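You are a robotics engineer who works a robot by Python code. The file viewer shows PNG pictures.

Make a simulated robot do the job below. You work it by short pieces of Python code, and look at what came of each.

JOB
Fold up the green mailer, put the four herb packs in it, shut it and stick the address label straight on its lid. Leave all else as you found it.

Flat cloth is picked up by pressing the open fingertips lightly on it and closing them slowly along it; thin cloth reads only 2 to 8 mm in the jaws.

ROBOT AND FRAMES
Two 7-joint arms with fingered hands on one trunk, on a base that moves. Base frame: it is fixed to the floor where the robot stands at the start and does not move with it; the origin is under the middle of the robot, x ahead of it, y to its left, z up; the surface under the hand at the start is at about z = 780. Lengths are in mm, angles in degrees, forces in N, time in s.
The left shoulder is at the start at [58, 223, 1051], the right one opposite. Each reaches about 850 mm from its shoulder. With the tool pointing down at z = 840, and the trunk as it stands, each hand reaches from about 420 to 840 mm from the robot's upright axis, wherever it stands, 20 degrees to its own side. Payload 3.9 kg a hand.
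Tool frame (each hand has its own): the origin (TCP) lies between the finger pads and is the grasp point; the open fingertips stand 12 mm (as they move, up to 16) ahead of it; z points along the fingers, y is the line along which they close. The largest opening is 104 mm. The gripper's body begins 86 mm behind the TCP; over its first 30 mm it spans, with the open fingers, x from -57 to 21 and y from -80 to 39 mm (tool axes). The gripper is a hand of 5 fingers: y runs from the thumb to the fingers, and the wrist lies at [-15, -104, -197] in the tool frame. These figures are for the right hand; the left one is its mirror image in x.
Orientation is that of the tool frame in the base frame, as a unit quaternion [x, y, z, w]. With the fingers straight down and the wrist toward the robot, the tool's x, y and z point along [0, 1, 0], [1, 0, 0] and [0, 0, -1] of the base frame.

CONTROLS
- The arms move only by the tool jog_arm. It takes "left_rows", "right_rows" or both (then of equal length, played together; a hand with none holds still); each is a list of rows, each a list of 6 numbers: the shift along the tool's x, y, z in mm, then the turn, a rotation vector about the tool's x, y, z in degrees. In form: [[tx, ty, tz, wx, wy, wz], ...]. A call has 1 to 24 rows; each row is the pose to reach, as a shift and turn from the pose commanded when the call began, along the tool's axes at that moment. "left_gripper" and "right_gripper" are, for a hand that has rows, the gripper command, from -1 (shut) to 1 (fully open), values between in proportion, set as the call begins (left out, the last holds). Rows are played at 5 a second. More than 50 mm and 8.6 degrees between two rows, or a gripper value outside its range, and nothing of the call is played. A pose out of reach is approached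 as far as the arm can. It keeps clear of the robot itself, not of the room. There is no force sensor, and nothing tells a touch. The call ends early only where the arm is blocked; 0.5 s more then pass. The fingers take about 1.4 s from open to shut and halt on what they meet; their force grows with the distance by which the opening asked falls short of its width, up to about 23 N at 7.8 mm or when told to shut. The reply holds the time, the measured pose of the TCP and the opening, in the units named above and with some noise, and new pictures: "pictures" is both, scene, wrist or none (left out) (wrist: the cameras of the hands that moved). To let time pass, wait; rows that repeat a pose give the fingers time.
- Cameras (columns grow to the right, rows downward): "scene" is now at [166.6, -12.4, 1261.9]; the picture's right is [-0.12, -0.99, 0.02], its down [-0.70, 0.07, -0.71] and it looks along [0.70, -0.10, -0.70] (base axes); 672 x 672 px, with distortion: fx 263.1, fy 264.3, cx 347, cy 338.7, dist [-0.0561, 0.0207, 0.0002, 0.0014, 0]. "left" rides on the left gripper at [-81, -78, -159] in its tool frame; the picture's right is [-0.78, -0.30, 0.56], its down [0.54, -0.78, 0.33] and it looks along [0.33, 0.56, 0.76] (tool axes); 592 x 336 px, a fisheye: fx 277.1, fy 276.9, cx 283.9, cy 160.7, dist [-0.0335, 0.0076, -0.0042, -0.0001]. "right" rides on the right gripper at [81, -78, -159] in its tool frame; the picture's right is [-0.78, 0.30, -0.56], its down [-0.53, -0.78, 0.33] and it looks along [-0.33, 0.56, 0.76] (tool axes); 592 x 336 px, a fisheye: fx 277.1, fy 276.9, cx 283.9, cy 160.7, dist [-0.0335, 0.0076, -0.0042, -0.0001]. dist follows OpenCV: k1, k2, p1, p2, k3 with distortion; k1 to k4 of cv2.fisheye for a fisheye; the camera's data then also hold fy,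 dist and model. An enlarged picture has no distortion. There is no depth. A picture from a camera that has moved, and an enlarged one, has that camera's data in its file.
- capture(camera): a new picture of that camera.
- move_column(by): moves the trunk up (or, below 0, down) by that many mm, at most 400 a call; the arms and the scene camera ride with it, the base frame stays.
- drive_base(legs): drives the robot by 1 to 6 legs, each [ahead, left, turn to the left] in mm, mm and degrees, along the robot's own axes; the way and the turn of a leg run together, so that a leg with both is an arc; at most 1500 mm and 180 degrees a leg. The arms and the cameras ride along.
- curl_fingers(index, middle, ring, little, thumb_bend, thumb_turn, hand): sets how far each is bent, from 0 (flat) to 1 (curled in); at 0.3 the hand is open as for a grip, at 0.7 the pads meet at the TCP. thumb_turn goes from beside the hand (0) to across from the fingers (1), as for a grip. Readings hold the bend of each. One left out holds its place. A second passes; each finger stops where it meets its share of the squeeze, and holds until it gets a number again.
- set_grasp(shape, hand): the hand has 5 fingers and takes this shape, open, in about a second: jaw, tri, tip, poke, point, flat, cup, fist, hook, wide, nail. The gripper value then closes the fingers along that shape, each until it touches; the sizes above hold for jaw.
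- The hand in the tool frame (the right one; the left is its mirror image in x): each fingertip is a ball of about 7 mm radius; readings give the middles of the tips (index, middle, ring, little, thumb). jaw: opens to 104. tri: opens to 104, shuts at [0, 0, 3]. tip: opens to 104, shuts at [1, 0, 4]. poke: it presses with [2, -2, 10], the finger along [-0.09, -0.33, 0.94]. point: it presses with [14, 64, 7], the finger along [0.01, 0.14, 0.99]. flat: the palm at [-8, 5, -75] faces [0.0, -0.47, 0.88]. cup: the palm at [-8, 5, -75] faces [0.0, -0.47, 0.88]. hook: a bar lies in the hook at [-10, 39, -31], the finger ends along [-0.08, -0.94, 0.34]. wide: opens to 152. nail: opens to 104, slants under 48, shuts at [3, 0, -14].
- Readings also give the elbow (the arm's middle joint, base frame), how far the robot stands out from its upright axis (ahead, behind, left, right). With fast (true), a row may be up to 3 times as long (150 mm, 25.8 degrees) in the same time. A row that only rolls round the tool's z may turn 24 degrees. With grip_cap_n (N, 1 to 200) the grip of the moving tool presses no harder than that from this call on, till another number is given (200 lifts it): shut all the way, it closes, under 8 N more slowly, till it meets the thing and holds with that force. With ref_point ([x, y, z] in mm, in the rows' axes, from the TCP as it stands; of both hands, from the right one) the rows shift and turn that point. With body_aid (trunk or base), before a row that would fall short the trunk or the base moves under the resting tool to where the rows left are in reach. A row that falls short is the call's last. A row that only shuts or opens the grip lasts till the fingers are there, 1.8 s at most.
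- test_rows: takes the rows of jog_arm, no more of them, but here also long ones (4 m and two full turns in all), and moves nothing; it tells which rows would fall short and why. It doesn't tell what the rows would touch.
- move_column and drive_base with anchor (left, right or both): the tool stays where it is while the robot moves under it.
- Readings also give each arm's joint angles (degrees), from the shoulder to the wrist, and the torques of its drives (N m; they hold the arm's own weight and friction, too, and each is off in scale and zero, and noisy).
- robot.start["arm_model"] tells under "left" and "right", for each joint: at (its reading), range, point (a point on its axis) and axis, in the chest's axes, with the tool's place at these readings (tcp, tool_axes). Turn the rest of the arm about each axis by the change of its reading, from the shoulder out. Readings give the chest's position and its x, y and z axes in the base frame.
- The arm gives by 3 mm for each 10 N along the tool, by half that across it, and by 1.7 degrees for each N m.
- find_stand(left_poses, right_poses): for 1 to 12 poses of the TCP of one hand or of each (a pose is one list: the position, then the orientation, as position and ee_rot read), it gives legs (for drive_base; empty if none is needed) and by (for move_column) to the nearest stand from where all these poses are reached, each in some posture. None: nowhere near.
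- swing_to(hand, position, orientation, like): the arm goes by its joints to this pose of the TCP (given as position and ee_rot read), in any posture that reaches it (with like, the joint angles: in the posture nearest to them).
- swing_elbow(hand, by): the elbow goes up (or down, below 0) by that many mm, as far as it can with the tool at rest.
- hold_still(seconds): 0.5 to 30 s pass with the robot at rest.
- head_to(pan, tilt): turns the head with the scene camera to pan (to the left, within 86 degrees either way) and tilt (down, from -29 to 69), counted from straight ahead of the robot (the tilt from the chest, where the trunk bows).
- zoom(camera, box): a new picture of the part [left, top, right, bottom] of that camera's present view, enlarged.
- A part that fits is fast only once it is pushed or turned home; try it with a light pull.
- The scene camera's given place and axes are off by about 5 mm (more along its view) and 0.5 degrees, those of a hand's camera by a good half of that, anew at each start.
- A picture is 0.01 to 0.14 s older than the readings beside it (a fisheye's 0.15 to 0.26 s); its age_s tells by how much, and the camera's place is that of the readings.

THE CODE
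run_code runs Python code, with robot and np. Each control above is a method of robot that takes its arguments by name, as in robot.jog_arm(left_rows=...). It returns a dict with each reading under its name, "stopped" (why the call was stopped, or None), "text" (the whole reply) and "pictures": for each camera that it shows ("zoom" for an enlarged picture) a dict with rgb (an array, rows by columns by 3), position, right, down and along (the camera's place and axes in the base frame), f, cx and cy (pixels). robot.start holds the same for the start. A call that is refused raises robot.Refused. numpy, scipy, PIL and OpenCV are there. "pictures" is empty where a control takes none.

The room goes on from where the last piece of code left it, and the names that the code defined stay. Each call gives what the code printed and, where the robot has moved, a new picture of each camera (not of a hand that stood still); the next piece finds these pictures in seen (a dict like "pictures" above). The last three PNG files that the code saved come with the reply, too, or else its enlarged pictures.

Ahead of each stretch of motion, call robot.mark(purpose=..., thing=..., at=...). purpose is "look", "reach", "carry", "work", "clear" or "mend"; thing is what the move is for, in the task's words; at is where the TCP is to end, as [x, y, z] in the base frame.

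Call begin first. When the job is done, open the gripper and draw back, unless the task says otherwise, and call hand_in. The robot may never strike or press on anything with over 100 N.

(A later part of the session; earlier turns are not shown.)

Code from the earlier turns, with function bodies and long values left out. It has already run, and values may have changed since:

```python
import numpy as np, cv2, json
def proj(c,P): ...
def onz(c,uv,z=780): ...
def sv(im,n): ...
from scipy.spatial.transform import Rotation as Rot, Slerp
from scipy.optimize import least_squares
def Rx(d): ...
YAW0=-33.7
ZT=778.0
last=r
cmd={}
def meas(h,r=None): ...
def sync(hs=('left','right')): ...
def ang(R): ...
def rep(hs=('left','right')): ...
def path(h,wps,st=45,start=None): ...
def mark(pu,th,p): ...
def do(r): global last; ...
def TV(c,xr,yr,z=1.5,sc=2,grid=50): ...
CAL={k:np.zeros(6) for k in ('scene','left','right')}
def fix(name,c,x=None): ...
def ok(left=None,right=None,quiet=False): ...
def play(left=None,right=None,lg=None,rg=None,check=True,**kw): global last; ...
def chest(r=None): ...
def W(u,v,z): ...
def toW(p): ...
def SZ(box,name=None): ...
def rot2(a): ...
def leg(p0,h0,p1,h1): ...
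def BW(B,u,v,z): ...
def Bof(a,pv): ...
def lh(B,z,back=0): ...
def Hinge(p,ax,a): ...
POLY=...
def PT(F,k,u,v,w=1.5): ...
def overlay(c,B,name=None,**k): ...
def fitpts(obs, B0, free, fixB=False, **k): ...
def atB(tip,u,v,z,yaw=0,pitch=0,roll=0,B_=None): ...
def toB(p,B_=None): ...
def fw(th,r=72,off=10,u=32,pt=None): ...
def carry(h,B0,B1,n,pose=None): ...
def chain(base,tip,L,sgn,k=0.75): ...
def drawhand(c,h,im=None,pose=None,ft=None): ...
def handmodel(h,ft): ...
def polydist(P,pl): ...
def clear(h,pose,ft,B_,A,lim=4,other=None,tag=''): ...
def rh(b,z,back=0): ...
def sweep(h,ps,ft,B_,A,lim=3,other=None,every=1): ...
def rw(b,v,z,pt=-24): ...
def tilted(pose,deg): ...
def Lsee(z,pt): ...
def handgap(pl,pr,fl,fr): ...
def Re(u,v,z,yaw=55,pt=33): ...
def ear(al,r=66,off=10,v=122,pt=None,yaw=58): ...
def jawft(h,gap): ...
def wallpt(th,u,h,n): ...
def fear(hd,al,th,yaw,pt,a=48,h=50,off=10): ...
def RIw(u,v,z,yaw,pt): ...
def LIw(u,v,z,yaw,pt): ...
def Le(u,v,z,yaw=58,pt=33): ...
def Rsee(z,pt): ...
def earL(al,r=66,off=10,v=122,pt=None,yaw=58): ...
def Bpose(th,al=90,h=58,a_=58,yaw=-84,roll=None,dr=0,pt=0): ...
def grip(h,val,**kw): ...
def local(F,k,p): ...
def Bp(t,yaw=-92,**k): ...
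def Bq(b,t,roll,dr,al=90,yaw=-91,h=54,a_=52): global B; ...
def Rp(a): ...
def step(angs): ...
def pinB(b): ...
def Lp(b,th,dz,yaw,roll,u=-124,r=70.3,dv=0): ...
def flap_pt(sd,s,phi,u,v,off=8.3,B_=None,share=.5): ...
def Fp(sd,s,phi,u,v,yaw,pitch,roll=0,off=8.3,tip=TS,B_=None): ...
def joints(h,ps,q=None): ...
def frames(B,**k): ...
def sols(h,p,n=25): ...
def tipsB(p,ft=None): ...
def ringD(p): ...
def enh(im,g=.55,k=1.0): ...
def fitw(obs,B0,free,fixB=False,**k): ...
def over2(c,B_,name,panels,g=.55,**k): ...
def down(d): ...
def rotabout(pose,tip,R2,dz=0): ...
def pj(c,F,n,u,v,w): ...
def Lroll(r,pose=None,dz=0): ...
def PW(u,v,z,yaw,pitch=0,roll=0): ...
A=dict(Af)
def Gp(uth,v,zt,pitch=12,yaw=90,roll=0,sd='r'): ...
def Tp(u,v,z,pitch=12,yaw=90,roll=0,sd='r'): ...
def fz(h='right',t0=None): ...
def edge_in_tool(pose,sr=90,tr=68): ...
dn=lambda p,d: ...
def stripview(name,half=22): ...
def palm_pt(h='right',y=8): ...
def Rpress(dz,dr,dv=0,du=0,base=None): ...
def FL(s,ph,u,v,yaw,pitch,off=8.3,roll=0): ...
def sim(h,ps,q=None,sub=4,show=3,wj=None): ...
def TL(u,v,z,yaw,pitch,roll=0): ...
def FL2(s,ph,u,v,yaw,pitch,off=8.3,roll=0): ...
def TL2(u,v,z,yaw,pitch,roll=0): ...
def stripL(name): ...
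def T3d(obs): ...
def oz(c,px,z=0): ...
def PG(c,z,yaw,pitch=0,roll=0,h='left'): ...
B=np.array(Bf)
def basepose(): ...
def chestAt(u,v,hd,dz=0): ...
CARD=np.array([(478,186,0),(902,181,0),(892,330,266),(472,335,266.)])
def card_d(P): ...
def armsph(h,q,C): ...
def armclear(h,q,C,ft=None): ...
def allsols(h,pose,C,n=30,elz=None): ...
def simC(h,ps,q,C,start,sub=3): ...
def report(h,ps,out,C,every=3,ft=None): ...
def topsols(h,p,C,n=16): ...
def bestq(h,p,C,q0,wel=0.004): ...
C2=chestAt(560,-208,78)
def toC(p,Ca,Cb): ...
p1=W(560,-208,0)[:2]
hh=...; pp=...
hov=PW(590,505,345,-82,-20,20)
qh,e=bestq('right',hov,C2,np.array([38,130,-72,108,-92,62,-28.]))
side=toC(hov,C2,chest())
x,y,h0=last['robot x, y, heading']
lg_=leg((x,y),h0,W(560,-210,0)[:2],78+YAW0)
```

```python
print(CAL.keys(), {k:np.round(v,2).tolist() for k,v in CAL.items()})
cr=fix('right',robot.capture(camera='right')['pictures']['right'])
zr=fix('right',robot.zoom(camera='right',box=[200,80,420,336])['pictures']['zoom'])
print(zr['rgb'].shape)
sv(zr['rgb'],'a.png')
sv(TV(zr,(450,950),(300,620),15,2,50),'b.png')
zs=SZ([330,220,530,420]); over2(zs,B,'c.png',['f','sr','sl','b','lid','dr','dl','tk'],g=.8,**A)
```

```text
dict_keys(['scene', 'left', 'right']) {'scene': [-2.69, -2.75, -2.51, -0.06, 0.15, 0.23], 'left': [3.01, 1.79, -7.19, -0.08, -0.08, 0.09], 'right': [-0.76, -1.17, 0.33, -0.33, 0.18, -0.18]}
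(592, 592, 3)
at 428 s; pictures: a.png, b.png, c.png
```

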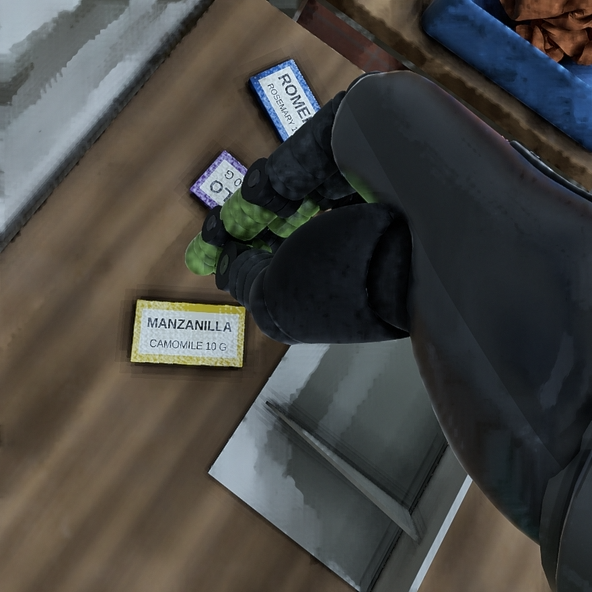

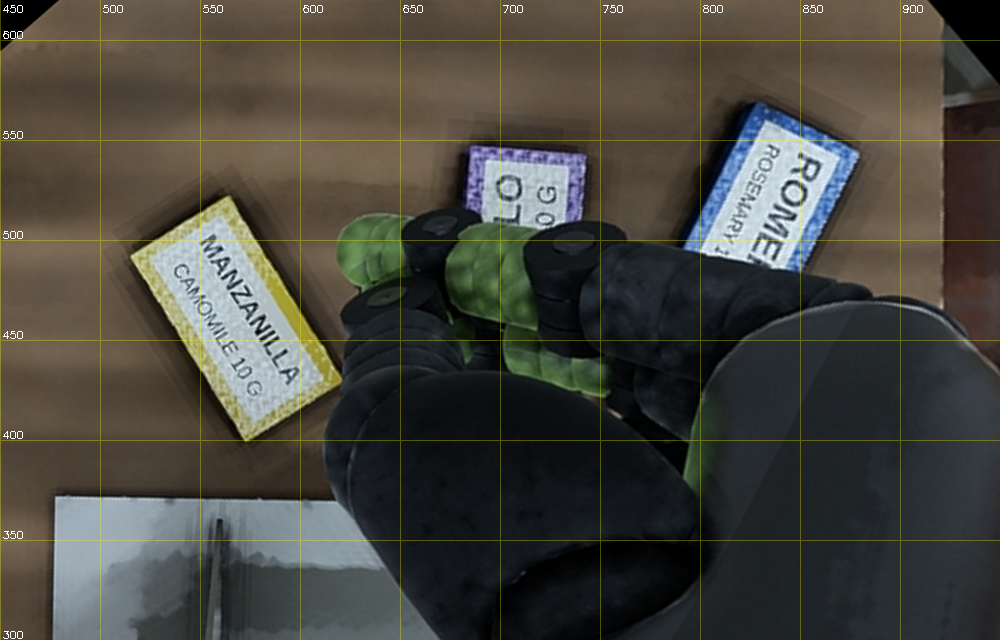

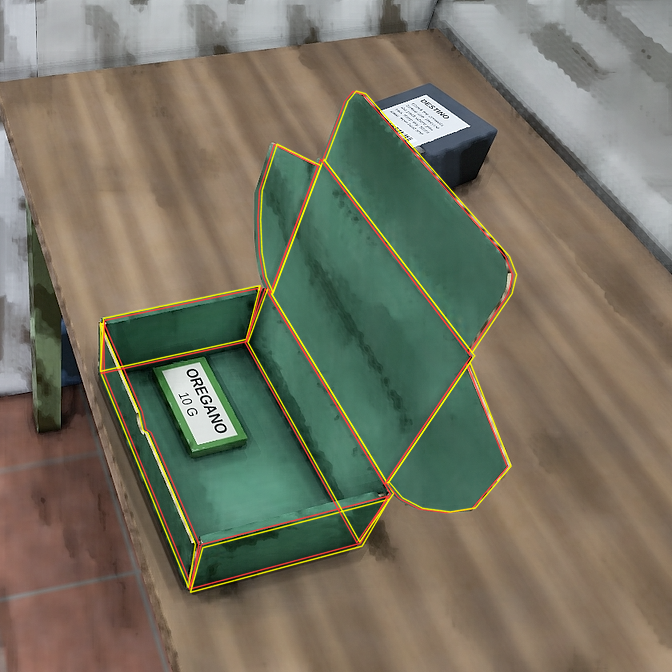

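```python
C=chest(); qn=np.array(last['right_joint angles'])
PK={'y':((569,460.5),-57.5),'p':((711.2,491.6),-93),'b':((828.8,507.7),-116.6)}
def GP(k,dy,roll,off=0,z=15,pitch=0):
    c,a=PK[k]; c=np.array(c)-off*np.array([np.cos(np.radians(a)),np.sin(np.radians(a))])
    return PG(c,z,a+dy,pitch,roll,'right')
for k,opts in (('y',[(0,-15,10),(-8,-15,10),(-8,-15,20),(-8,-20,10),(-12,-15,10),(-16,-10,0),(-12,-20,15)]),('p',[(0,0,0),(0,-5,0)]),('b',[(0,10,-10),(0,15,-10),(6,10,-10),(6,10,0),(10,10,0),(0,12,-15)])):
    for dy,roll,off in opts:
        p=GP(k,dy,roll,off); q,e=bestq('right',p,C,np.array([30,90,-85,70,-90,65,-35.])); S,el,wr=armsph('right',q,C)
        ps=path('right',[(p[0]+[0,0,110],p[1]),p]); out=simC('right',ps,qn,C,cmd['right'])
        print(k,dy,roll,off,q.round(),round(e,1),'el',el.round(),'wr',wr.round(),[round(x) for x in armclear('right',q,C)[:2]],'| sim',out[-1][0].round(),round(armclear('right',out[-1][0],C)[0]))
```

```text
y 0 -15 10 [  82.   74. -147.   70.  -89.   64.  -49.] 0.0 el [582. 340. 462.] wr [454. 446. 209.] [32, 72] | sim [  20.   78.  -64.   70. -110.   80.  -52.] 21
y -8 -15 10 [  81.   72. -147.   65.  -80.   65.  -49.] 0.0 el [573. 338. 458.] wr [452. 461. 209.] [39, 86] | sim [  22.   77.  -63.   65. -106.   82.  -50.] 26
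y -8 -15 20 [  79.   70. -147.   62.  -78.   65.  -51.] 0.0 el [565. 337. 454.] wr [447. 470. 209.] [43, 94] | sim [  22.   75.  -62.   62. -107.   83.  -52.] 26
y -8 -20 10 [  77.   69. -147.   58.  -73.   68.  -57.] 0.0 el [557. 335. 448.] wr [445. 477. 204.] [42, 102] | sim [  23.   74.  -61.   58. -106.   87.  -57.] 24
y -12 -15 10 [  80.   71. -147.   63.  -76.   66.  -49.] 0.0 el [569. 338. 455.] wr [452. 469. 209.] [43, 93] | sim [  22.   76.  -63.   63. -104.   84.  -49.] 28
y -16 -10 0 [  82.   75. -147.   69.  -82.   65.  -38.] 0.0 el [588. 340. 464.] wr [463. 452. 211.] [36, 75] | sim [  21.   79.  -66.   69. -102.   80.  -38.] 26
y -12 -20 15 [  75.   67. -147.   54.  -67.   69.  -59.] 0.0 el [549. 333. 442.] wr [443. 489. 204.] [45, 114] | sim [  24.   72.  -61.   54. -105.   88.  -57.] 24
p 0 0 0 [  75.   88. -147.   67.  -80.   56.  -30.] 0.0 el [664. 337. 471.] wr [606. 485. 212.] [56, 106] | sim [ 26.  89. -96.  67. -82.  58. -30.] 55
p 0 -5 0 [  71.   85. -147.   61.  -69.   57.  -41.] 0.0 el [650. 339. 464.] wr [607. 502. 213.] [63, 122] | sim [ 26.  87. -95.  61. -76.  61. -39.] 61
b 0 10 -10 [  40.   86. -134.   56.  -51.   47.  -29.] 0.0 el [668. 335. 455.] wr [710. 504. 207.] [60, 127] | sim [  33.   86. -125.   56.  -53.   48.  -28.] 59
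b 0 15 -10 [  54.   87. -146.   61.  -60.   44.  -17.] 0.0 el [667. 336. 462.] wr [703. 489. 202.] [53, 115] | sim [  32.   88. -121.   61.  -64.   46.  -16.] 53
b 6 10 -10 [  36.   88. -127.   60.  -61.   44.  -26.] 0.0 el [676. 335. 464.] wr [710. 492. 207.] [56, 116] | sim [  34.   88. -125.   60.  -61.   44.  -26.] 56
b 6 10 0 [  38.   86. -132.   57.  -55.   44.  -31.] 0.0 el [670. 335. 457.] wr [715. 501. 207.] [58, 124] | sim [  33.   87. -126.   57.  -56.   44.  -30.] 58
b 10 10 0 [  36.   88. -128.   59.  -61.   42.  -29.] 0.0 el [675. 335. 462.] wr [716. 493. 207.] [56, 117] | sim [  34.   88. -126.   59.  -61.   42.  -29.] 56
b 0 12 -15 [  48.   87. -140.   60.  -57.   46.  -22.] 0.0 el [670. 336. 462.] wr [705. 494. 205.] [56, 118] | sim [  33.   88. -123.   60.  -59.   47.  -21.] 56
at 428 s; pictures: none, as the robot has not moved
```

```python
gy=GP('y',-8,-15,10,15.5); pre=(gy[0]+[0,0,100],gy[1])
ps=path('right',[pre]); out=simC('right',ps+[gy],qn,C,cmd['right']); report('right',ps+[gy],out,C,every=2)
print(tipsB(gy,jawft('right',58)))
mark('reach','herb pack (camomile)',gy[0])
play(right=ps,rg=0.66); rep()
q=np.array(last['right_joint angles']); print(armclear('right',q,chest()), last['trunk travel left (down, up)'])
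out=simC('right',path('right',[(gy[0],gy[1],25)]),q,chest(),cmd['right']); print(out[-1][0].round(),armclear('right',out[-1][0],chest()))
```

```text
[600. 498. 307.] -79 [36, 130, -68, 106, -91, 68, -32] elb [774. 249. 654.] clr [208, 128] e 0.0
   [585. 488. 230.] -72 [29, 116, -66, 100, -93, 74, -36] elb [731. 297. 608.] clr [148, 108] e 0.0
   [570. 477. 153.] -68 [25, 100, -62, 88, -97, 84, -43] elb [689. 331. 531.] clr [95, 91] e 0.0
   [562. 472.  15.] -66 [22, 77, -64, 65, -106, 82, -50] elb [637. 331. 411.] clr [27, 86] e 0.0
worst clr 27 margin 17 maxerr 0.0 maxstep 15
[[543.0, 392.0, 7.0], [550.0, 377.0, 11.0], [556.0, 363.0, 19.0], [559.0, 354.0, 38.0], [479.0, 361.0, 10.0]]
t 430.3 stopped None
left tcp [ 142.8 -324.5  234.9] ypr [82.3 -0.1  0.2] err [ 0.2  3.8 -0.1] gap 72.5 bend [0.43, 0.43, 0.43, 0.44, 0.42, 0.99]
   tips [[102.0, -313.7, 231.3], [99.8, -329.8, 231.6], [96.2, -345.8, 234.6], [93.3, -360.3, 247.1], [185.1, -331.1, 231.8]]
   q [27.3, 41.5, -29.7, 134.2, 27.5, -102.5, 51.0] elb [ 337.8 -596.7  277.6] tq [12.55, 6.58, 5.06, 3.52, -0.28, 0.61, -0.03]
right tcp [562.  472.8 116.7] ypr [-65.3  -0.  -15.2] err [-0.5  1.3  2. ] gap 85.8 bend [0.37, 0.37, 0.37, 0.37, 0.38, 0.98]
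   tips [[605.0, 497.3, 110.7], [612.4, 483.3, 116.4], [618.3, 469.2, 124.1], [624.2, 460.5, 143.1], [516.1, 450.4, 113.6]]
   q [21.0, 91.2, -58.0, 80.4, -100.7, 89.3, -48.9] elb [665.9 336.2 487.5] tq [3.87, 14.93, 4.76, -2.32, -0.45, 0.75, 0.06]
(np.float64(82.65555451531696), np.float64(82.70790441907587), 'wrist', np.float64(85.0702063140211)) [-386.0, 5.0]
[  19.   77.  -61.   66. -107.   82.  -50.] (np.float64(26.875386863326803), np.float64(85.79519886674865), 'wrist', np.float64(86.20674471067537))
at 430 s; pictures: scene, right
```

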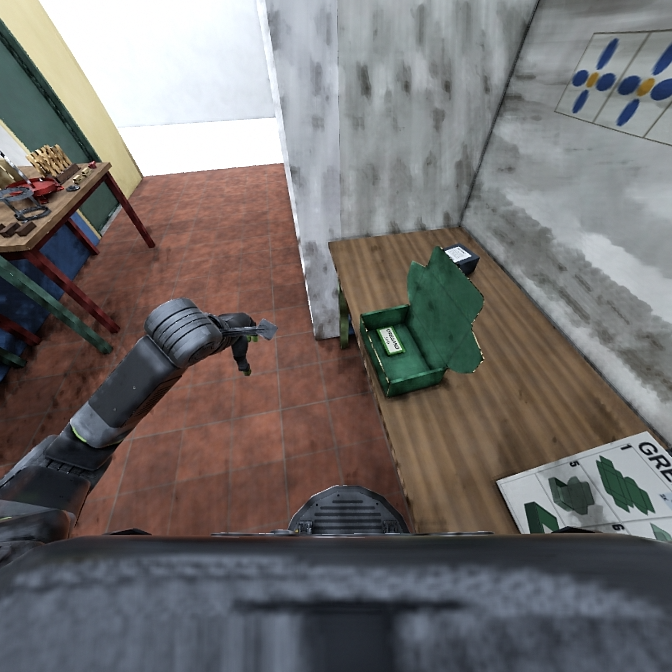

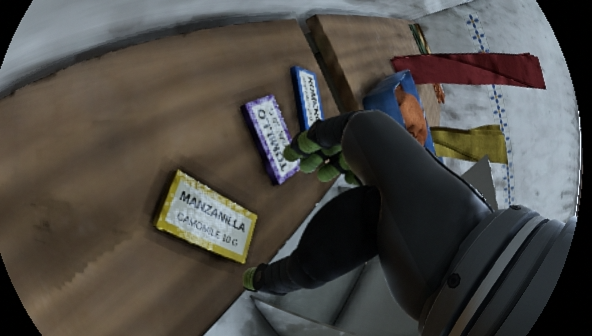

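```python
zs=SZ([470,390,672,560]); im=zs['rgb'].copy()
for p in CARD:
    uv=proj(zs,W(*p))[0]; print(p,uv.round())
    cv2.circle(im,(int(uv[0]),int(uv[1])),6,(255,0,0),1)
sv(im,'a.png')
zr=fix('right',robot.zoom(camera='right',box=[120,40,360,280])['pictures']['zoom'])
sv(TV(zr,(480,900),(380,600),15,2.5,25),'b.png')
```

```text
[478. 186.   0.] [ 99. 359.]
[902. 181.   0.] [ 652. 1451.]
[892. 330. 266.] [2423. 2143.]
[472. 335. 266.] [594. 184.]
at 430 s; pictures: a.png, b.png
```

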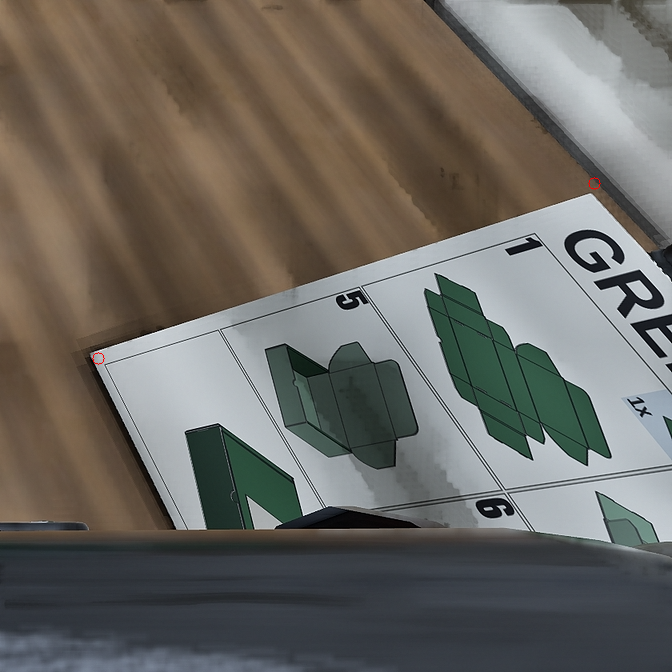

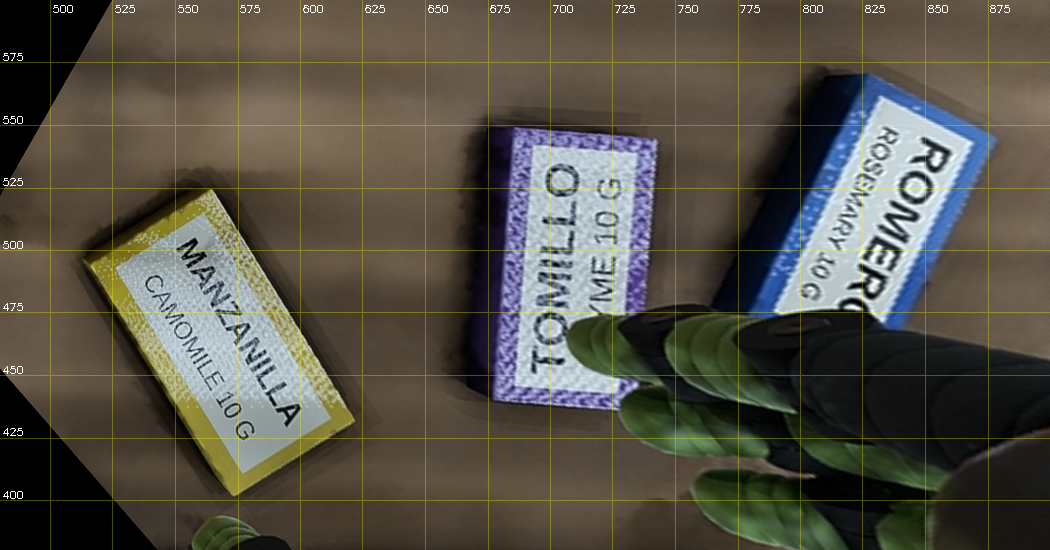

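```python
PK={'y':((568.7,462.5),-57.5),'p':((709.7,492.8),-93.5),'b':((828.3,508.7),-117)}
gy=GP('y',-8,-15,9,16)
ps=path('right',[(gy[0]+[0,0,30],gy[1],25),(gy[0],gy[1],15)])
mark('reach','herb pack (camomile)',gy[0])
play(right=ps); 
q=np.array(last['right_joint angles']); e=meas('right')[0]-gy[0]; print(q,armclear('right',q,chest()),e)
if abs(e[2])<3.5:
    grip('right',-1,grip_cap_n=12)
rep()
```

```text
[  19.    77.   -59.9   65.2 -106.6   82.7  -50.4] (np.float64(29.154634736497137), np.float64(87.43988481332178), 'wrist', np.float64(83.35629087474047)) [ 2.2 -1.3 -0.1]
t 434.1 stopped None
left tcp [ 142.6 -324.5  234.8] ypr [82.3 -0.1  0.2] err [ 0.   3.8 -0.2] gap 72.5 bend [0.43, 0.43, 0.43, 0.44, 0.42, 0.99]
   tips [[101.8, -313.6, 231.2], [99.6, -329.8, 231.5], [96.1, -345.7, 234.5], [93.2, -360.2, 247.0], [184.9, -331.0, 231.7]]
   q [27.3, 41.5, -29.7, 134.2, 27.5, -102.5, 51.0] elb [ 337.8 -596.7  277.6] tq [12.73, 6.28, 4.85, 3.35, -0.32, 0.63, -0.04]
right tcp [563.  474.9  14.9] ypr [-65.3  -0.  -15.2] err [ 0.3  2.1 -0.3] gap 56.8 bend [0.5, 0.47, 0.54, 0.46, 0.48, 0.99]
   tips [[590.4, 493.1, 10.2], [600.5, 479.2, 13.4], [600.6, 462.3, 21.6], [613.3, 457.1, 36.8], [528.1, 458.6, 12.5]]
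   q [19.0, 77.0, -59.9, 65.2, -106.6, 82.7, -50.4] elb [636.4 333.5 411.2] tq [4.28, 15.43, 3.69, -2.11, -0.39, 0.72, 0.09]
at 434 s; pictures: scene, right
```

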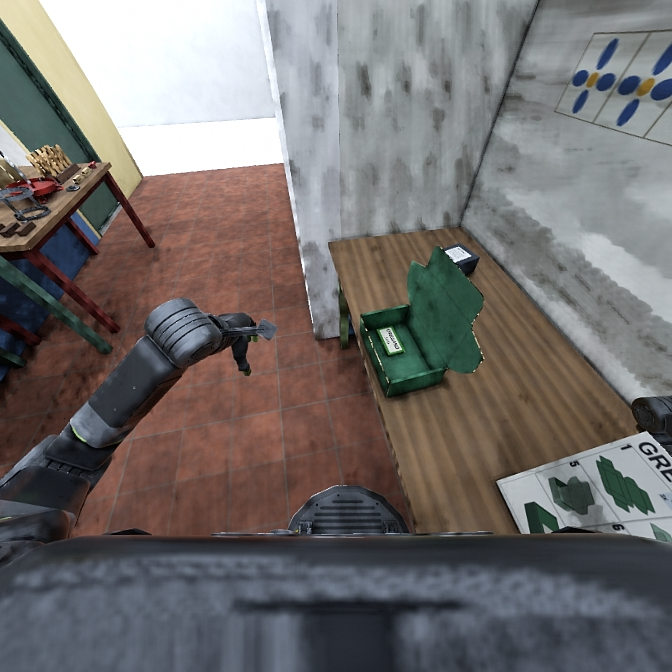

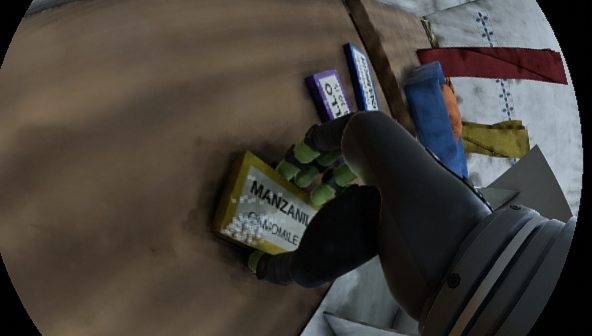

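```python
zr=fix('right',robot.zoom(camera='right',box=[190,120,370,300])['pictures']['zoom'])
sv(TV(zr,(480,660),(380,560),15,4,25),'b.png')
def carry_chk(ps,q,start,gap=58,every=2):
    C=chest(); out=simC('right',ps,q,C,start); report('right',ps,out,C,every=every); sweep('right',ps,jawft('right',gap),B,A,lim=12); return out
q=np.array(last['right_joint angles'])
g=cmd['right']
pl=PG(BW(B,58,0,0)[:2],19,B[2]-6,0,-15,'right')
wps=[(g[0]+[0,0,30],g[1],15),(g[0]+[0,0,100],g[1],35),PW(470,420,200,-55,-5,-5),PW(370,230,250,-35,-12,0),PW(280,60,220,-12,-12,0),PW(150,55,150,-3,-3,-10),(pl[0]+[0,0,85],pl[1]),(pl[0]+[0,0,15],pl[1],30),(pl[0],pl[1],8)]
ps=path('right',wps); out=carry_chk(ps,q,g)
```

```text
   [563. 473.  30.] -66 [19, 79, -60, 68, -106, 84, -49] elb [643. 334. 422.] clr [36, 81] e 0.0
   [563. 473.  80.] -66 [20, 86, -59, 76, -103, 87, -49] elb [657. 339. 461.] clr [63, 75] e 0.0
   [539. 460. 136.] -63 [22, 93, -56, 87, -102, 90, -45] elb [671. 338. 500.] clr [76, 71] e 0.0
   [493. 433. 179.] -58 [26, 96, -51, 99, -104, 94, -40] elb [676. 336. 516.] clr [91, 55] e 0.0
   [450. 382. 210.] -51 [29, 95, -47, 110, -105, 100, -34] elb [675. 337. 513.] clr [121, 27] e 0.0
   [410. 306. 230.] -43 [33, 88, -42, 122, -107, 109, -27] elb [653. 341. 480.] clr [143, -10] e 0.0
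   [370. 230. 250.] -35 [63, 78, -66, 129, -104, 115, -19] elb [598. 342. 461.] clr [124, 60] e 0.0
   [334. 162. 238.] -26 [74, 64, -81, 130, -104, 115, -13] elb [520. 329. 453.] clr [116, 122] e 0.0
   [298.  94. 226.] -17 [77, 50, -86, 127, -105, 115, -10] elb [444. 295. 443.] clr [113, 185] e 0.0
   [248.  59. 202.] -10 [77, 38, -90, 114, -108, 114, -18] elb [390. 253. 433.] clr [133, 234] e 0.0
   [182.  56. 168.] -5 [77, 27, -94, 93, -112, 112, -33] elb [349. 205. 426.] clr [170, 281] e 0.0
   [139.  63. 127.] -3 [76, 17, -98, 72, -115, 108, -46] elb [324. 156. 412.] clr [204, 313] e 0.0
   [127.  71.  80.] -3 [72, 11, -101, 59, -117, 103, -53] elb [318. 126. 388.] clr [217, 314] e 0.0
   [127.  71.  33.] -3 [67, 8, -103, 50, -119, 98, -55] elb [321. 104. 363.] clr [222, 308] e 0.0
   [127.  71.  18.] -3 [66, 6, -103, 46, -120, 96, -56] elb [322.  94. 355.] clr [225, 306] e 0.0
worst clr -10 margin 0 maxerr 0.0 maxstep 25
27 [127.  71.  26.] indexT-base:8 thumbT-base:9 indexT-table:11 middleT-base:12
28 [127.  71.  18.] indexT-base:1 thumbT-base:2 indexT-table:4 middleT-base:4 thumbT-table:5 indexD-base:6 middleT-table:7 indexD-table:9 middleD-base:9
at 434 s; pictures: b.png
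```

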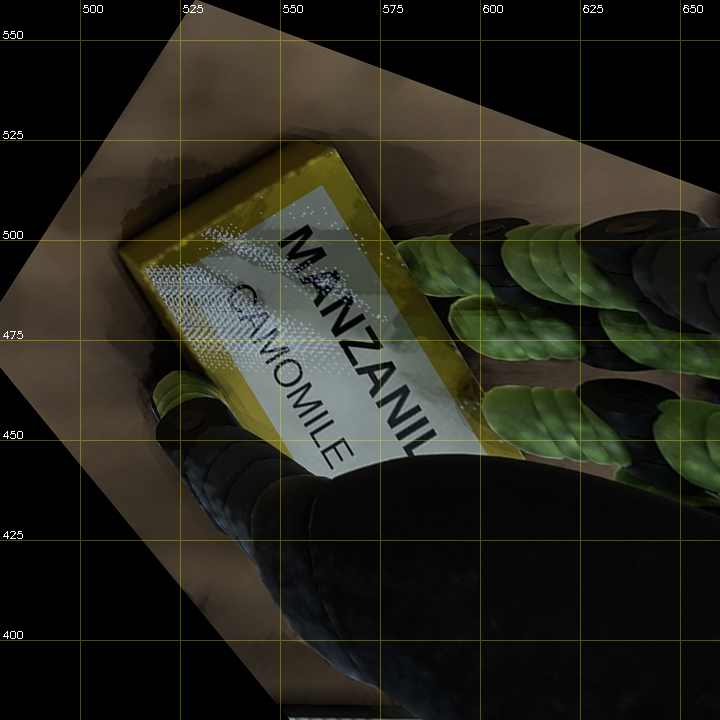

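```python
def packpts(c,a,z0=0):
    X,Y,Zz=np.meshgrid(np.linspace(-54,54,9),np.linspace(-29,29,5),[0,15]); P=np.c_[np.c_[X.ravel(),Y.ravel()]@rot2(a).T+np.array(c),Zz.ravel()+z0]
    return np.array([W(*p) for p in P])
def placepose(g,c,a,c2,a2,dz):
    Rr=Rot.from_euler('z',a2-a,degrees=True).as_matrix()
    return (W(c2[0],c2[1],dz)+Rr@(g[0]-W(c[0],c[1],0)),Rr@g[1])
def packchk(ps,g,c,a,lim=25):
    L=(packpts(c,a)-g[0])@g[1]; F=frames(B,**A)
    for i,p in enumerate(ps):
        P=toW(p[0]+L@p[1].T); d={'card':card_d(P).min()}
        for k,pl_ in POLY.items():
            if k=='base': continue
            Q=(P-F[k][:3,3])@F[k][:3,:3]; d[k]=np.hypot(polydist(Q[:,:2],pl_),np.maximum(abs(Q[:,2]-1.5)-1.5,0)).min()
        s={k:round(v) for k,v in d.items() if v<lim}
        if s: print(' pack',i,toW(p[0]).round(),s)
cy=(568,461.5)
pl=placepose(g,cy,-57.8,BW(B,57,0,0)[:2],B[2],3.3); print(toW(pl[0]),ang(pl[1]))
wps=[(g[0]+[0,0,30],g[1],15),(g[0]+[0,0,95],g[1],35),PW(470,450,180,-58,-5,-10),PW(375,385,225,-48,-12,-5),PW(335,230,245,-35,-20,0),PW(290,70,215,-16,-17,0),PW(165,55,150,-6,-5,-10),(pl[0]+[0,0,90],pl[1]),(pl[0]+[0,0,15],pl[1],30),(pl[0],pl[1],8)]
ps=path('right',wps); out=carry_chk(ps,q,g); packchk(ps,g,cy,-57.8); print(ok(right=ps))
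```

```text
[116.7  71.8  18.5] [ -4.5  -0.  -15. ]
   [563. 473.  30.] -66 [19, 79, -60, 68, -106, 84, -49] elb [643. 334. 422.] clr [36, 81] e 0.0
   [563. 473.  78.] -66 [20, 86, -59, 76, -103, 87, -49] elb [656. 339. 459.] clr [62, 75] e 0.0
   [532. 465. 133.] -63 [23, 91, -55, 84, -103, 92, -47] elb [665. 339. 488.] clr [84, 79] e 0.0
   [470. 450. 180.] -58 [29, 90, -49, 89, -106, 100, -46] elb [660. 340. 485.] clr [112, 77] e 0.0
   [407. 407. 210.] -51 [35, 85, -44, 97, -108, 106, -43] elb [644. 341. 468.] clr [127, 56] e 0.0
   [365. 346. 230.] -45 [38, 81, -42, 107, -108, 110, -38] elb [629. 341. 454.] clr [117, 34] e 0.0
   [345. 269. 240.] -38 [40, 77, -41, 119, -107, 112, -30] elb [612. 339. 438.] clr [101, 55] e 0.0
   [324. 190. 238.] -30 [51, 68, -53, 126, -107, 115, -21] elb [562. 332. 418.] clr [81, 109] e 0.0
   [301. 110. 222.] -21 [65, 55, -72, 127, -107, 115, -14] elb [484. 308. 414.] clr [79, 169] e 0.0
   [259.  66. 199.] -13 [70, 42, -82, 117, -110, 115, -17] elb [416. 267. 410.] clr [98, 218] e 0.0
   [196.  59. 166.] -8 [72, 30, -87, 96, -114, 114, -31] elb [366. 217. 405.] clr [141, 266] e 0.0
   [141.  63. 129.] -5 [73, 18, -93, 72, -118, 111, -46] elb [330. 160. 400.] clr [193, 309] e 0.0
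   [117.  72.  84.] -5 [70, 10, -97, 54, -121, 105, -55] elb [317. 116. 381.] clr [222, 324] e 0.0
   [117.  72.  34.] -5 [66, 5, -98, 43, -123, 98, -58] elb [320.  89. 356.] clr [230, 316] e 0.0
   [117.  72.  19.] -5 [64, 3, -99, 39, -123, 96, -59] elb [321.  78. 348.] clr [235, 314] e 0.0
worst clr 34 margin 0 maxerr 0.0 maxstep 14
27 [117.  72.  26.] indexT-base:8 thumbT-base:10 indexT-table:11
28 [117.  72.  19.] indexT-base:1 thumbT-base:2 indexT-table:4 middleT-base:5 thumbT-table:5 indexD-base:6 middleT-table:8 indexD-table:9 middleD-base:10
 pack 23 [117.  72. 109.] {'fr': 20, 'br': 19, 'sr': 20, 'tr': 14, 'ir': 14}
 pack 24 [117.  72.  84.] {'fr': 13, 'br': 13, 'sr': 16, 'tr': 11, 'ir': 10}
 pack 25 [117.  72.  59.] {'fr': 13, 'br': 13, 'sr': 16, 'ir': 10}
 pack 26 [117.  72.  34.] {'fr': 13, 'br': 13, 'sr': 16, 'ir': 10}
 pack 27 [117.  72.  26.] {'fr': 13, 'br': 13, 'sr': 16, 'ir': 10}
 pack 28 [117.  72.  19.] {'fr': 13, 'br': 13, 'sr': 16, 'ir': 10}
True
at 434 s; pictures: scene
```

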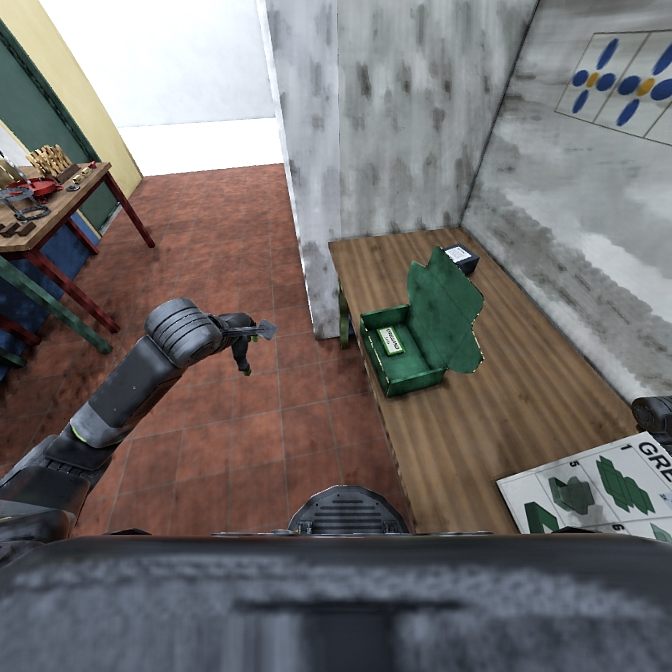

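```python
zs=SZ([360,300,440,380],'a.png')
wps=[(g[0]+[0,0,30],g[1],15),(g[0]+[0,0,95],g[1],35),PW(470,450,180,-58,-6,-8),PW(370,385,225,-48,-15,0),PW(335,230,245,-35,-25,6),PW(290,70,215,-16,-22,6),PW(165,55,150,-6,-8,-6),(pl[0]+[0,0,92],pl[1])]
ps=path('right',wps); out=carry_chk(ps,q,g,every=4); packchk(ps,g,cy,-57.8)
if min(min(armclear('right',qq,chest())[:2]) for qq,e in out)>20:
    mark('carry','herb pack (camomile)',pl[0]); play(right=ps); rep()
zs2=SZ([350,280,470,400]); over2(zs2,B,'c.png',['f','sr','sl','b','ir'],g=.8,**A)
```

```text
[563. 473.  30.] -66 [19, 79, -60, 68, -106, 84, -49] elb [643. 334. 422.] clr [36, 81] e 0.0
   [532. 465. 133.] -63 [23, 92, -55, 85, -102, 91, -47] elb [666. 339. 491.] clr [83, 78] e 0.0
   [403. 407. 210.] -51 [33, 89, -44, 100, -107, 100, -40] elb [656. 341. 482.] clr [131, 52] e 0.0
   [344. 269. 240.] -38 [37, 84, -41, 123, -106, 100, -28] elb [639. 341. 465.] clr [128, 54] e 0.0
   [301. 110. 222.] -21 [50, 57, -56, 133, -116, 115, -17] elb [516. 309. 380.] clr [46, 165] e 0.0
   [196.  59. 166.] -8 [66, 33, -80, 101, -120, 115, -31] elb [385. 228. 382.] clr [110, 262] e 0.0
   [117.  72. 111.] -5 [70, 12, -90, 58, -125, 110, -56] elb [321. 126. 381.] clr [213, 328] e 0.0
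worst clr 33 margin 0 maxerr 0.0 maxstep 17
 pack 22 [141.  63. 130.] {'tr': 24}
 pack 23 [117.  72. 111.] {'fr': 21, 'br': 21, 'sr': 21, 'tr': 16, 'ir': 16}
t 439.4 stopped None
left tcp [ 141.6 -328.2  233.9] ypr [82.3 -0.1  0.1] err [-1.   0.1 -1.1] gap 72.5 bend [0.43, 0.43, 0.43, 0.44, 0.42, 0.99]
   tips [[100.8, -317.3, 230.3], [98.6, -333.5, 230.5], [95.0, -349.4, 233.4], [92.1, -364.0, 246.0], [183.9, -334.7, 230.9]]
   q [27.1, 41.6, -29.7, 134.4, 27.4, -102.5, 51.1] elb [ 337.8 -596.7  277.6] tq [12.25, 6.12, 4.72, 3.61, -0.29, 0.52, -0.01]
right tcp [115.   74.2 109.4] ypr [ -4.5   0.1 -15.1] err [-1.7  2.4 -1.1] gap 50.2 bend [0.5, 0.51, 0.54, 0.51, 0.51, 1.0]
   tips [[112.4, 107.1, 104.7], [129.2, 105.4, 108.3], [143.6, 100.3, 116.1], [154.9, 105.7, 131.6], [112.4, 41.9, 106.0]]
   q [78.6, 10.7, -108.1, 58.5, -108.1, 101.9, -51.7] elb [304.5 122.7 423.8] tq [17.81, 0.13, 4.21, -1.22, -0.47, 0.69, 0.1]
at 439 s; pictures: scene, right, a.png, c.png
```

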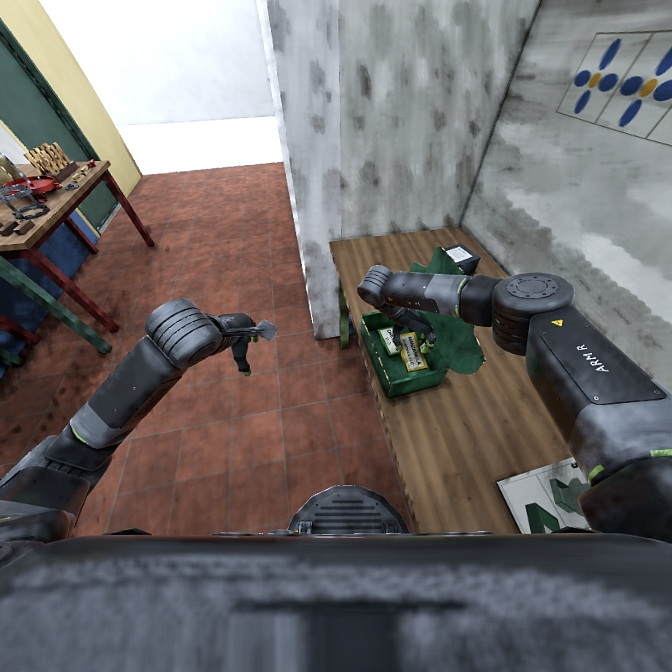

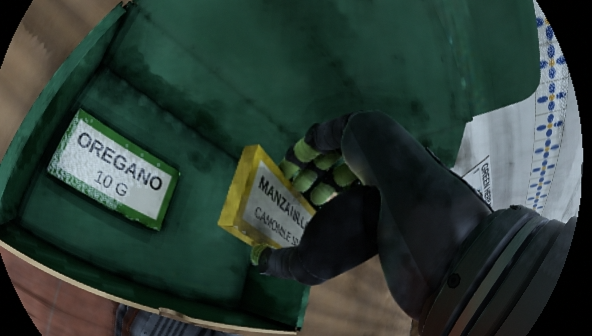

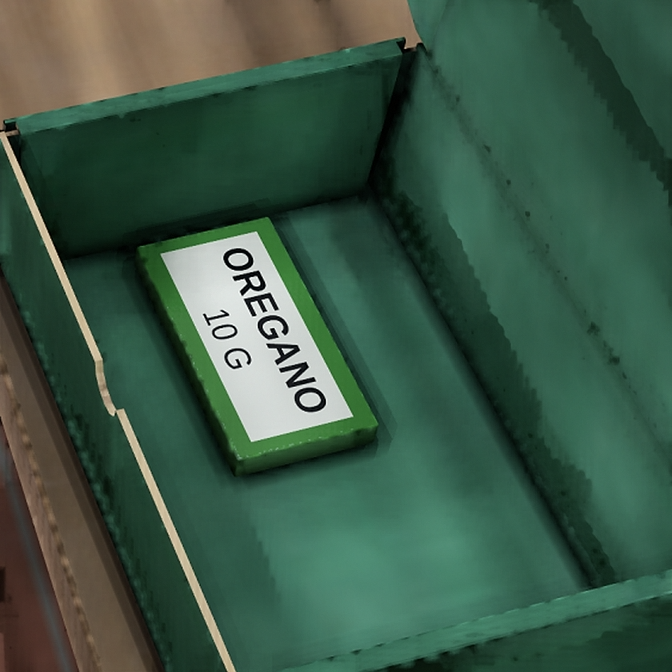

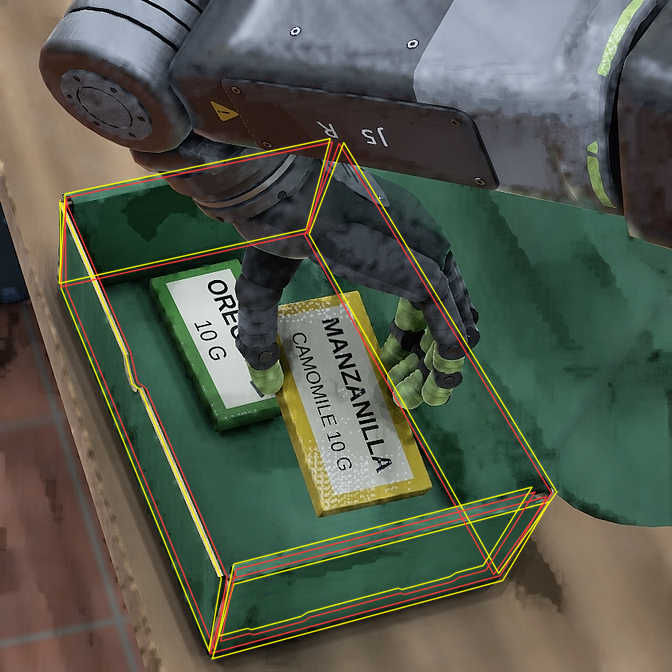

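```python
zr=fix('right',robot.zoom(camera='right',box=[190,120,340,270])['pictures']['zoom']); sv(enh(zr['rgb'],.7),'a.png')
zs3=SZ([385,315,445,375],'b.png')
print('oregano',[toB(toW(onz(zs,px,ZT+18)))[0].round(1).tolist() for px in ((139,246),(270,217),(378,424),(236,459))])
```

```text
oregano [[-106.0, -32.4, 18.0], [-106.0, 24.3, 18.0], [2.0, 25.0, 18.0], [2.3, -32.7, 18.0]]
at 439 s; pictures: a.png, b.png
```

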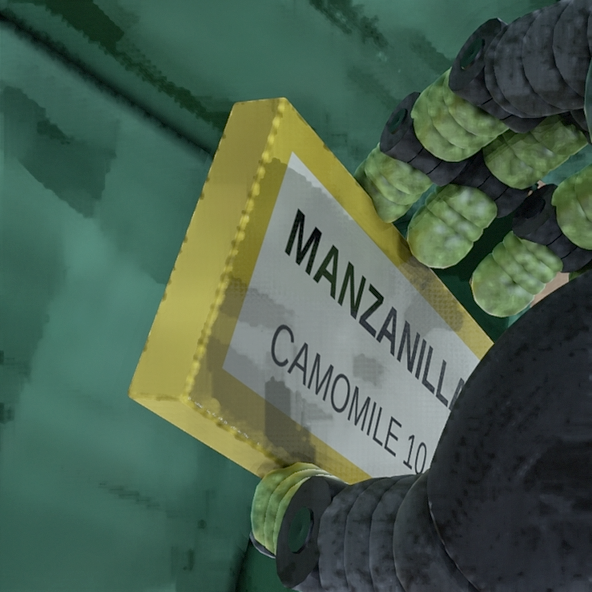

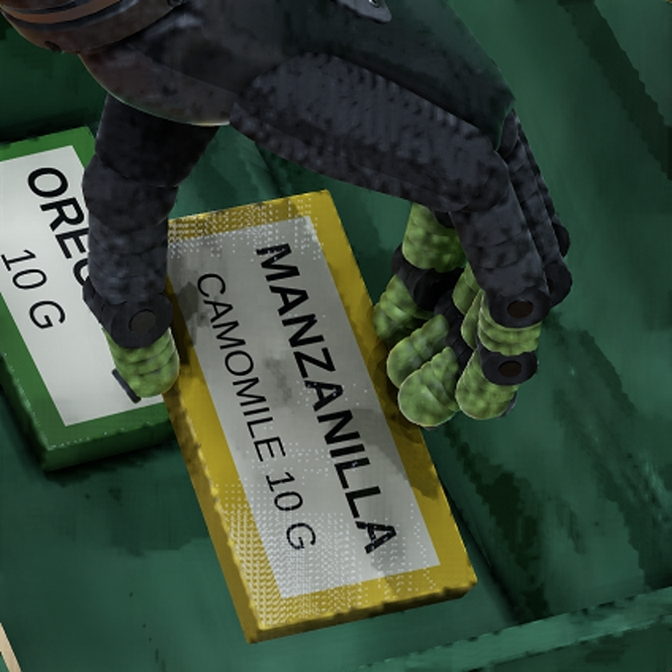

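```python
def fitpack(obs,x0):
    def P(x,l): return W(*(np.array(x[:3])+Rot.from_euler('ZYX',x[3:6],degrees=True).apply(l)))
    f=lambda x: np.concatenate([(proj(c,P(x,l))[0]-px)*np.linalg.norm(P(x,l)-c['position'])/c['f'] for c,l,px in obs])
    r=least_squares(f,np.array(x0,float)); print(r.x.round(1),np.abs(r.fun).reshape(-1,2).max(1).round(1))
    cs=toB(np.array([toW(P(r.x,(a,b,c))) for a in (-54,54) for b in (-29,29) for c in (-7.5,7.5)])); print(cs.round(0).tolist()); return r.x
xp=fitpack([(zr,(-54,29,7.5),(286,98)),(zr,(-54,29,-7.5),(233,102)),(zr,(-54,-29,-7.5),(129,398)),(zr,(-54,-29,7.5),(186,399)),
 (zs3,(-54,29,7.5),(329,190)),(zs3,(54,29,7.5),(477,581)),(zs3,(54,-29,7.5),(260,631)),(zs3,(54,-29,-7.5),(250,643))],[128,71,100,3,0,0])
print(toB(toW(meas('right')[0])))
```

```text
[126.9  74.   95.7   1.2  15.8  -1.3] [0.9 1.9 2.1 1.3 3.  1.4 0.6 1.6]
[[0.0, -24.0, 104.0], [4.0, -24.0, 118.0], [2.0, 34.0, 103.0], [6.0, 34.0, 117.0], [104.0, -28.0, 74.0], [108.0, -28.0, 89.0], [106.0, 30.0, 73.0], [110.0, 30.0, 87.0]]
[[ 43.1   3.9 109.4]]
at 439 s; pictures: none, as the robot has not moved
```

```python
pl2=(pl[0]+(W(4.5,-1,1.5)-W(0,0,0)),pl[1])
ps=path('right',[(pl2[0]+(W(-2,0,50)-W(0,0,0)),pl[1],25),(pl2[0]+[0,0,20],pl[1],15),(pl2[0],pl2[1],7)])
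mark('carry','herb pack (camomile)',pl2[0]); play(right=ps)
print(toW(meas('right')[0]),toW(pl2[0]))
mark('clear','herb pack (camomile)',pl2[0]+[0,0,110]); grip('right',0.45); rep()
zs3=SZ([365,310,445,390],'b.png')
```

```text
[119.7  71.1  24. ] [121.2  70.8  20. ]
t 443.6 stopped None
left tcp [ 140.9 -328.   233.7] ypr [82.3 -0.1  0.1] err [-1.7  0.3 -1.3] gap 72.5 bend [0.43, 0.43, 0.43, 0.44, 0.42, 0.99]
   tips [[100.1, -317.2, 230.1], [97.9, -333.3, 230.3], [94.3, -349.3, 233.2], [91.4, -363.8, 245.8], [183.2, -334.6, 230.7]]
   q [27.1, 41.6, -29.7, 134.3, 27.4, -102.4, 51.1] elb [ 337.8 -596.7  277.6] tq [12.94, 6.04, 4.71, 3.23, -0.29, 0.56, -0.01]
right tcp [121.   73.5  19.9] ypr [ -4.4  -0.1 -14.9] err [-0.2  2.6 -0.1] gap 76.4 bend [0.41, 0.41, 0.41, 0.43, 0.41, 0.99]
   tips [[119.3, 118.8, 14.1], [136.5, 117.4, 18.3], [151.1, 116.2, 27.5], [162.0, 115.1, 43.5], [117.9, 27.4, 17.5]]
   q [68.9, 4.7, -110.9, 44.0, -111.4, 92.8, -54.3] elb [312.5  87.6 368.7] tq [16.94, -0.55, 3.04, -1.29, -0.45, 0.71, 0.11]
at 444 s; pictures: scene, right, b.png
```

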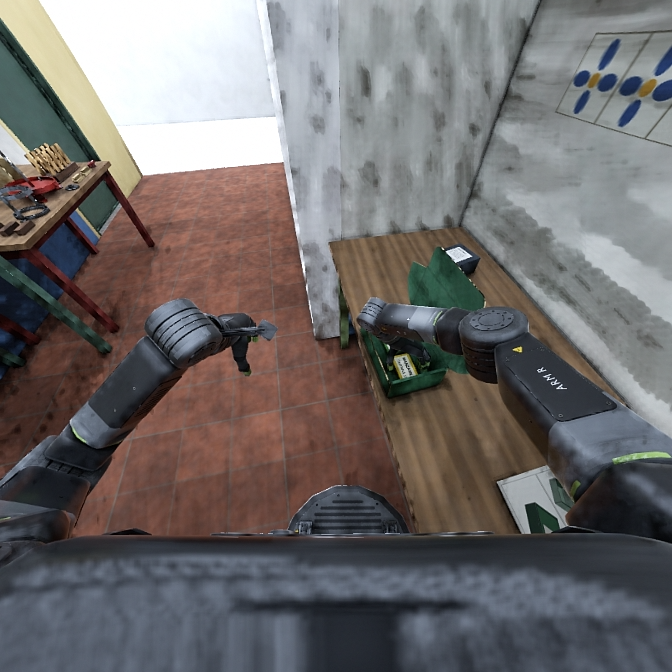

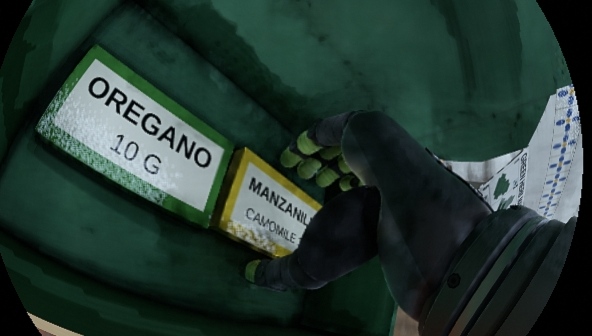

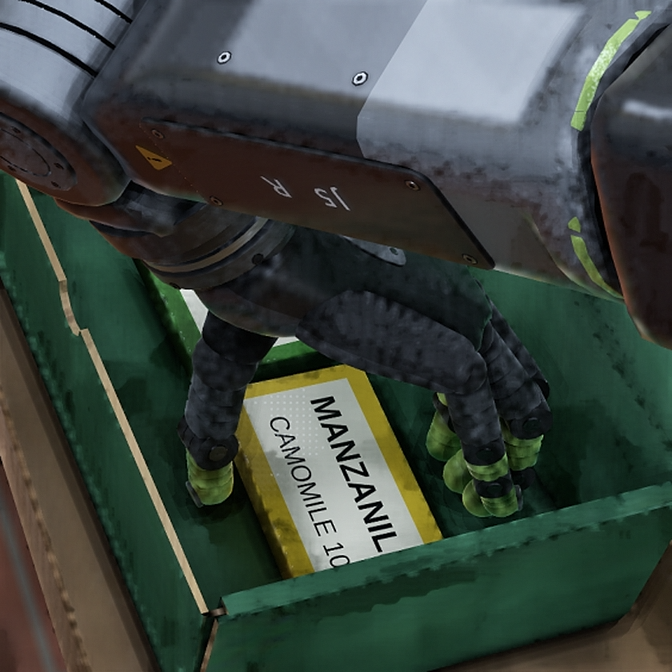

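```python
q=np.array(last['right_joint angles']); g0=cmd['right']
gp=GP('p',0,0,0,15); pre=(gp[0]+[0,0,100],gp[1])
wps=[(g0[0]+[0,0,30],g0[1],15),(g0[0]+[0,0,95],g0[1],35),PW(170,55,155,-6,-8,-6),PW(290,70,215,-16,-22,6),PW(330,230,245,-35,-25,6),PW(362,385,230,-50,-15,0),PW(470,470,195,-68,-8,0),PW(620,492,160,-85,-3,0),pre]
ps=path('right',wps); out=carry_chk(ps+[gp],q,g0,gap=86,every=3)
good=min(min(armclear('right',qq,chest(),jawft('right',86))[:2]) for qq,e in out)>20; print(good, ok(right=ps))
```

```text
[121.  71.  35.] -5 [70, 6, -110, 46, -111, 94, -54] elb [311.  92. 378.] clr [242, 312] e 0.0
   [121.  71. 115.] -5 [79, 12, -108, 61, -108, 103, -50] elb [307. 127. 427.] clr [240, 325] e 0.0
   [210.  60. 175.] -9 [84, 36, -101, 106, -107, 101, -22] elb [376. 243. 460.] clr [165, 252] e 0.0
   [300. 110. 222.] -21 [85, 62, -97, 133, -107, 96, -10] elb [502. 324. 480.] clr [143, 166] e 0.0
   [330. 230. 245.] -35 [88, 83, -95, 128, -104, 94, -22] elb [621. 341. 492.] clr [155, 83] e 0.0
   [354. 346. 234.] -46 [88, 86, -96, 109, -104, 98, -33] elb [638. 340. 492.] clr [155, 39] e 0.0
   [416. 428. 212.] -59 [86, 91, -98, 98, -106, 99, -36] elb [662. 337. 491.] clr [135, 60] e 0.0
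   [508. 476. 186.] -72 [82, 97, -102, 92, -107, 96, -34] elb [700. 328. 494.] clr [114, 87] e 0.0
   [620. 492. 160.] -85 [79, 106, -108, 88, -105, 90, -32] elb [745. 311. 503.] clr [110, 99] e 0.0
   [710. 496. 115.] -93 [77, 107, -120, 80, -101, 80, -31] elb [755. 306. 504.] clr [95, 106] e 0.0
   [710. 496.  15.] -93 [66, 87, -139, 65, -78, 55, -31] elb [658. 337. 470.] clr [57, 108] e 0.0
worst clr 39 margin 8 maxerr 0.0 maxstep 25
28 [710. 496.  15.] middleT-table:2 thumbT-table:3 indexT-table:3 ringT-table:6 middleD-table:9 indexD-table:10 thumbD-table:11
True True
at 444 s; pictures: scene
```

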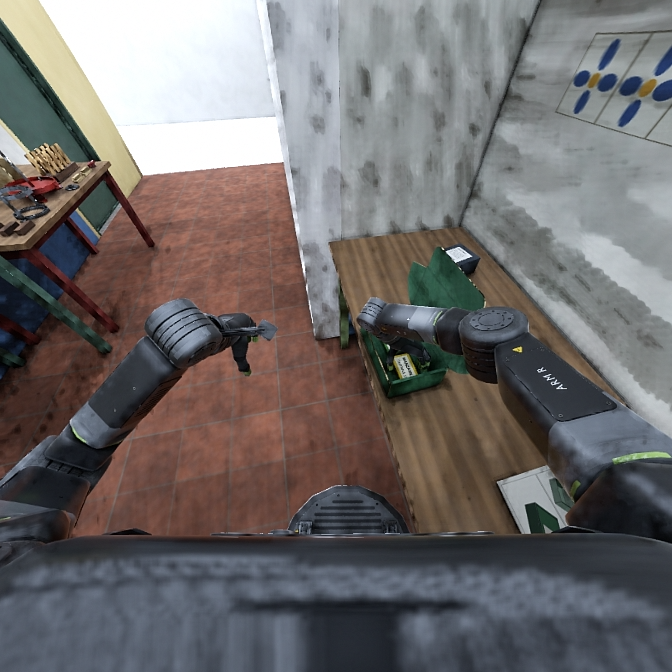

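```python
mark('reach','herb pack (thyme)',gp[0]); play(right=ps); rep()
q=np.array(last['right_joint angles']); print(armclear('right',q,chest()))
out=simC('right',path('right',[(gp[0],gp[1],25)]),q,chest(),cmd['right']); print(out[-1][0].round(),armclear('right',out[-1][0],chest()))
zr=fix('right',robot.zoom(camera='right',box=[140,40,380,280])['pictures']['zoom'])
sv(TV(zr,(620,920),(400,600),15,3,25),'b.png')
```

```text
t 450.7 stopped None
left tcp [ 143.7 -326.3  234.5] ypr [82.3  0.1  0.3] err [ 1.1  2.  -0.5] gap 72.5 bend [0.43, 0.43, 0.43, 0.44, 0.42, 0.99]
   tips [[102.9, -315.5, 231.0], [100.7, -331.6, 231.3], [97.2, -347.6, 234.3], [94.3, -362.1, 246.8], [186.0, -332.8, 231.4]]
   q [27.4, 41.7, -29.6, 134.2, 27.8, -102.5, 51.1] elb [ 338.2 -600.8  279.4] tq [12.1, 6.63, 5.0, 2.98, -0.32, 0.67, -0.04]
right tcp [713.1 497.2 115.3] ypr [-93.3  -0.2   0.1] err [3.2 1.4 0.3] gap 76.4 bend [0.41, 0.41, 0.41, 0.43, 0.41, 0.99]
   tips [[758.5, 501.1, 110.9], [757.3, 483.4, 110.5], [756.4, 466.8, 115.6], [755.3, 452.1, 128.3], [667.0, 500.0, 113.0]]
   q [76.0, 108.1, -117.9, 81.3, -100.9, 80.3, -31.1] elb [758.1 308.5 503.9] tq [-2.17, 3.64, 3.86, -2.73, -0.32, 0.77, 0.08]
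(np.float64(95.54571296713992), np.float64(105.9076806978349), 'wrist', np.float64(50.82115527638166))
[  69.   88. -140.   67.  -80.   57.  -30.] (np.float64(57.12962269411377), np.float64(107.94269485418576), 'wrist', np.float64(51.15013444286535))
at 451 s; pictures: scene, right, left, b.png
```

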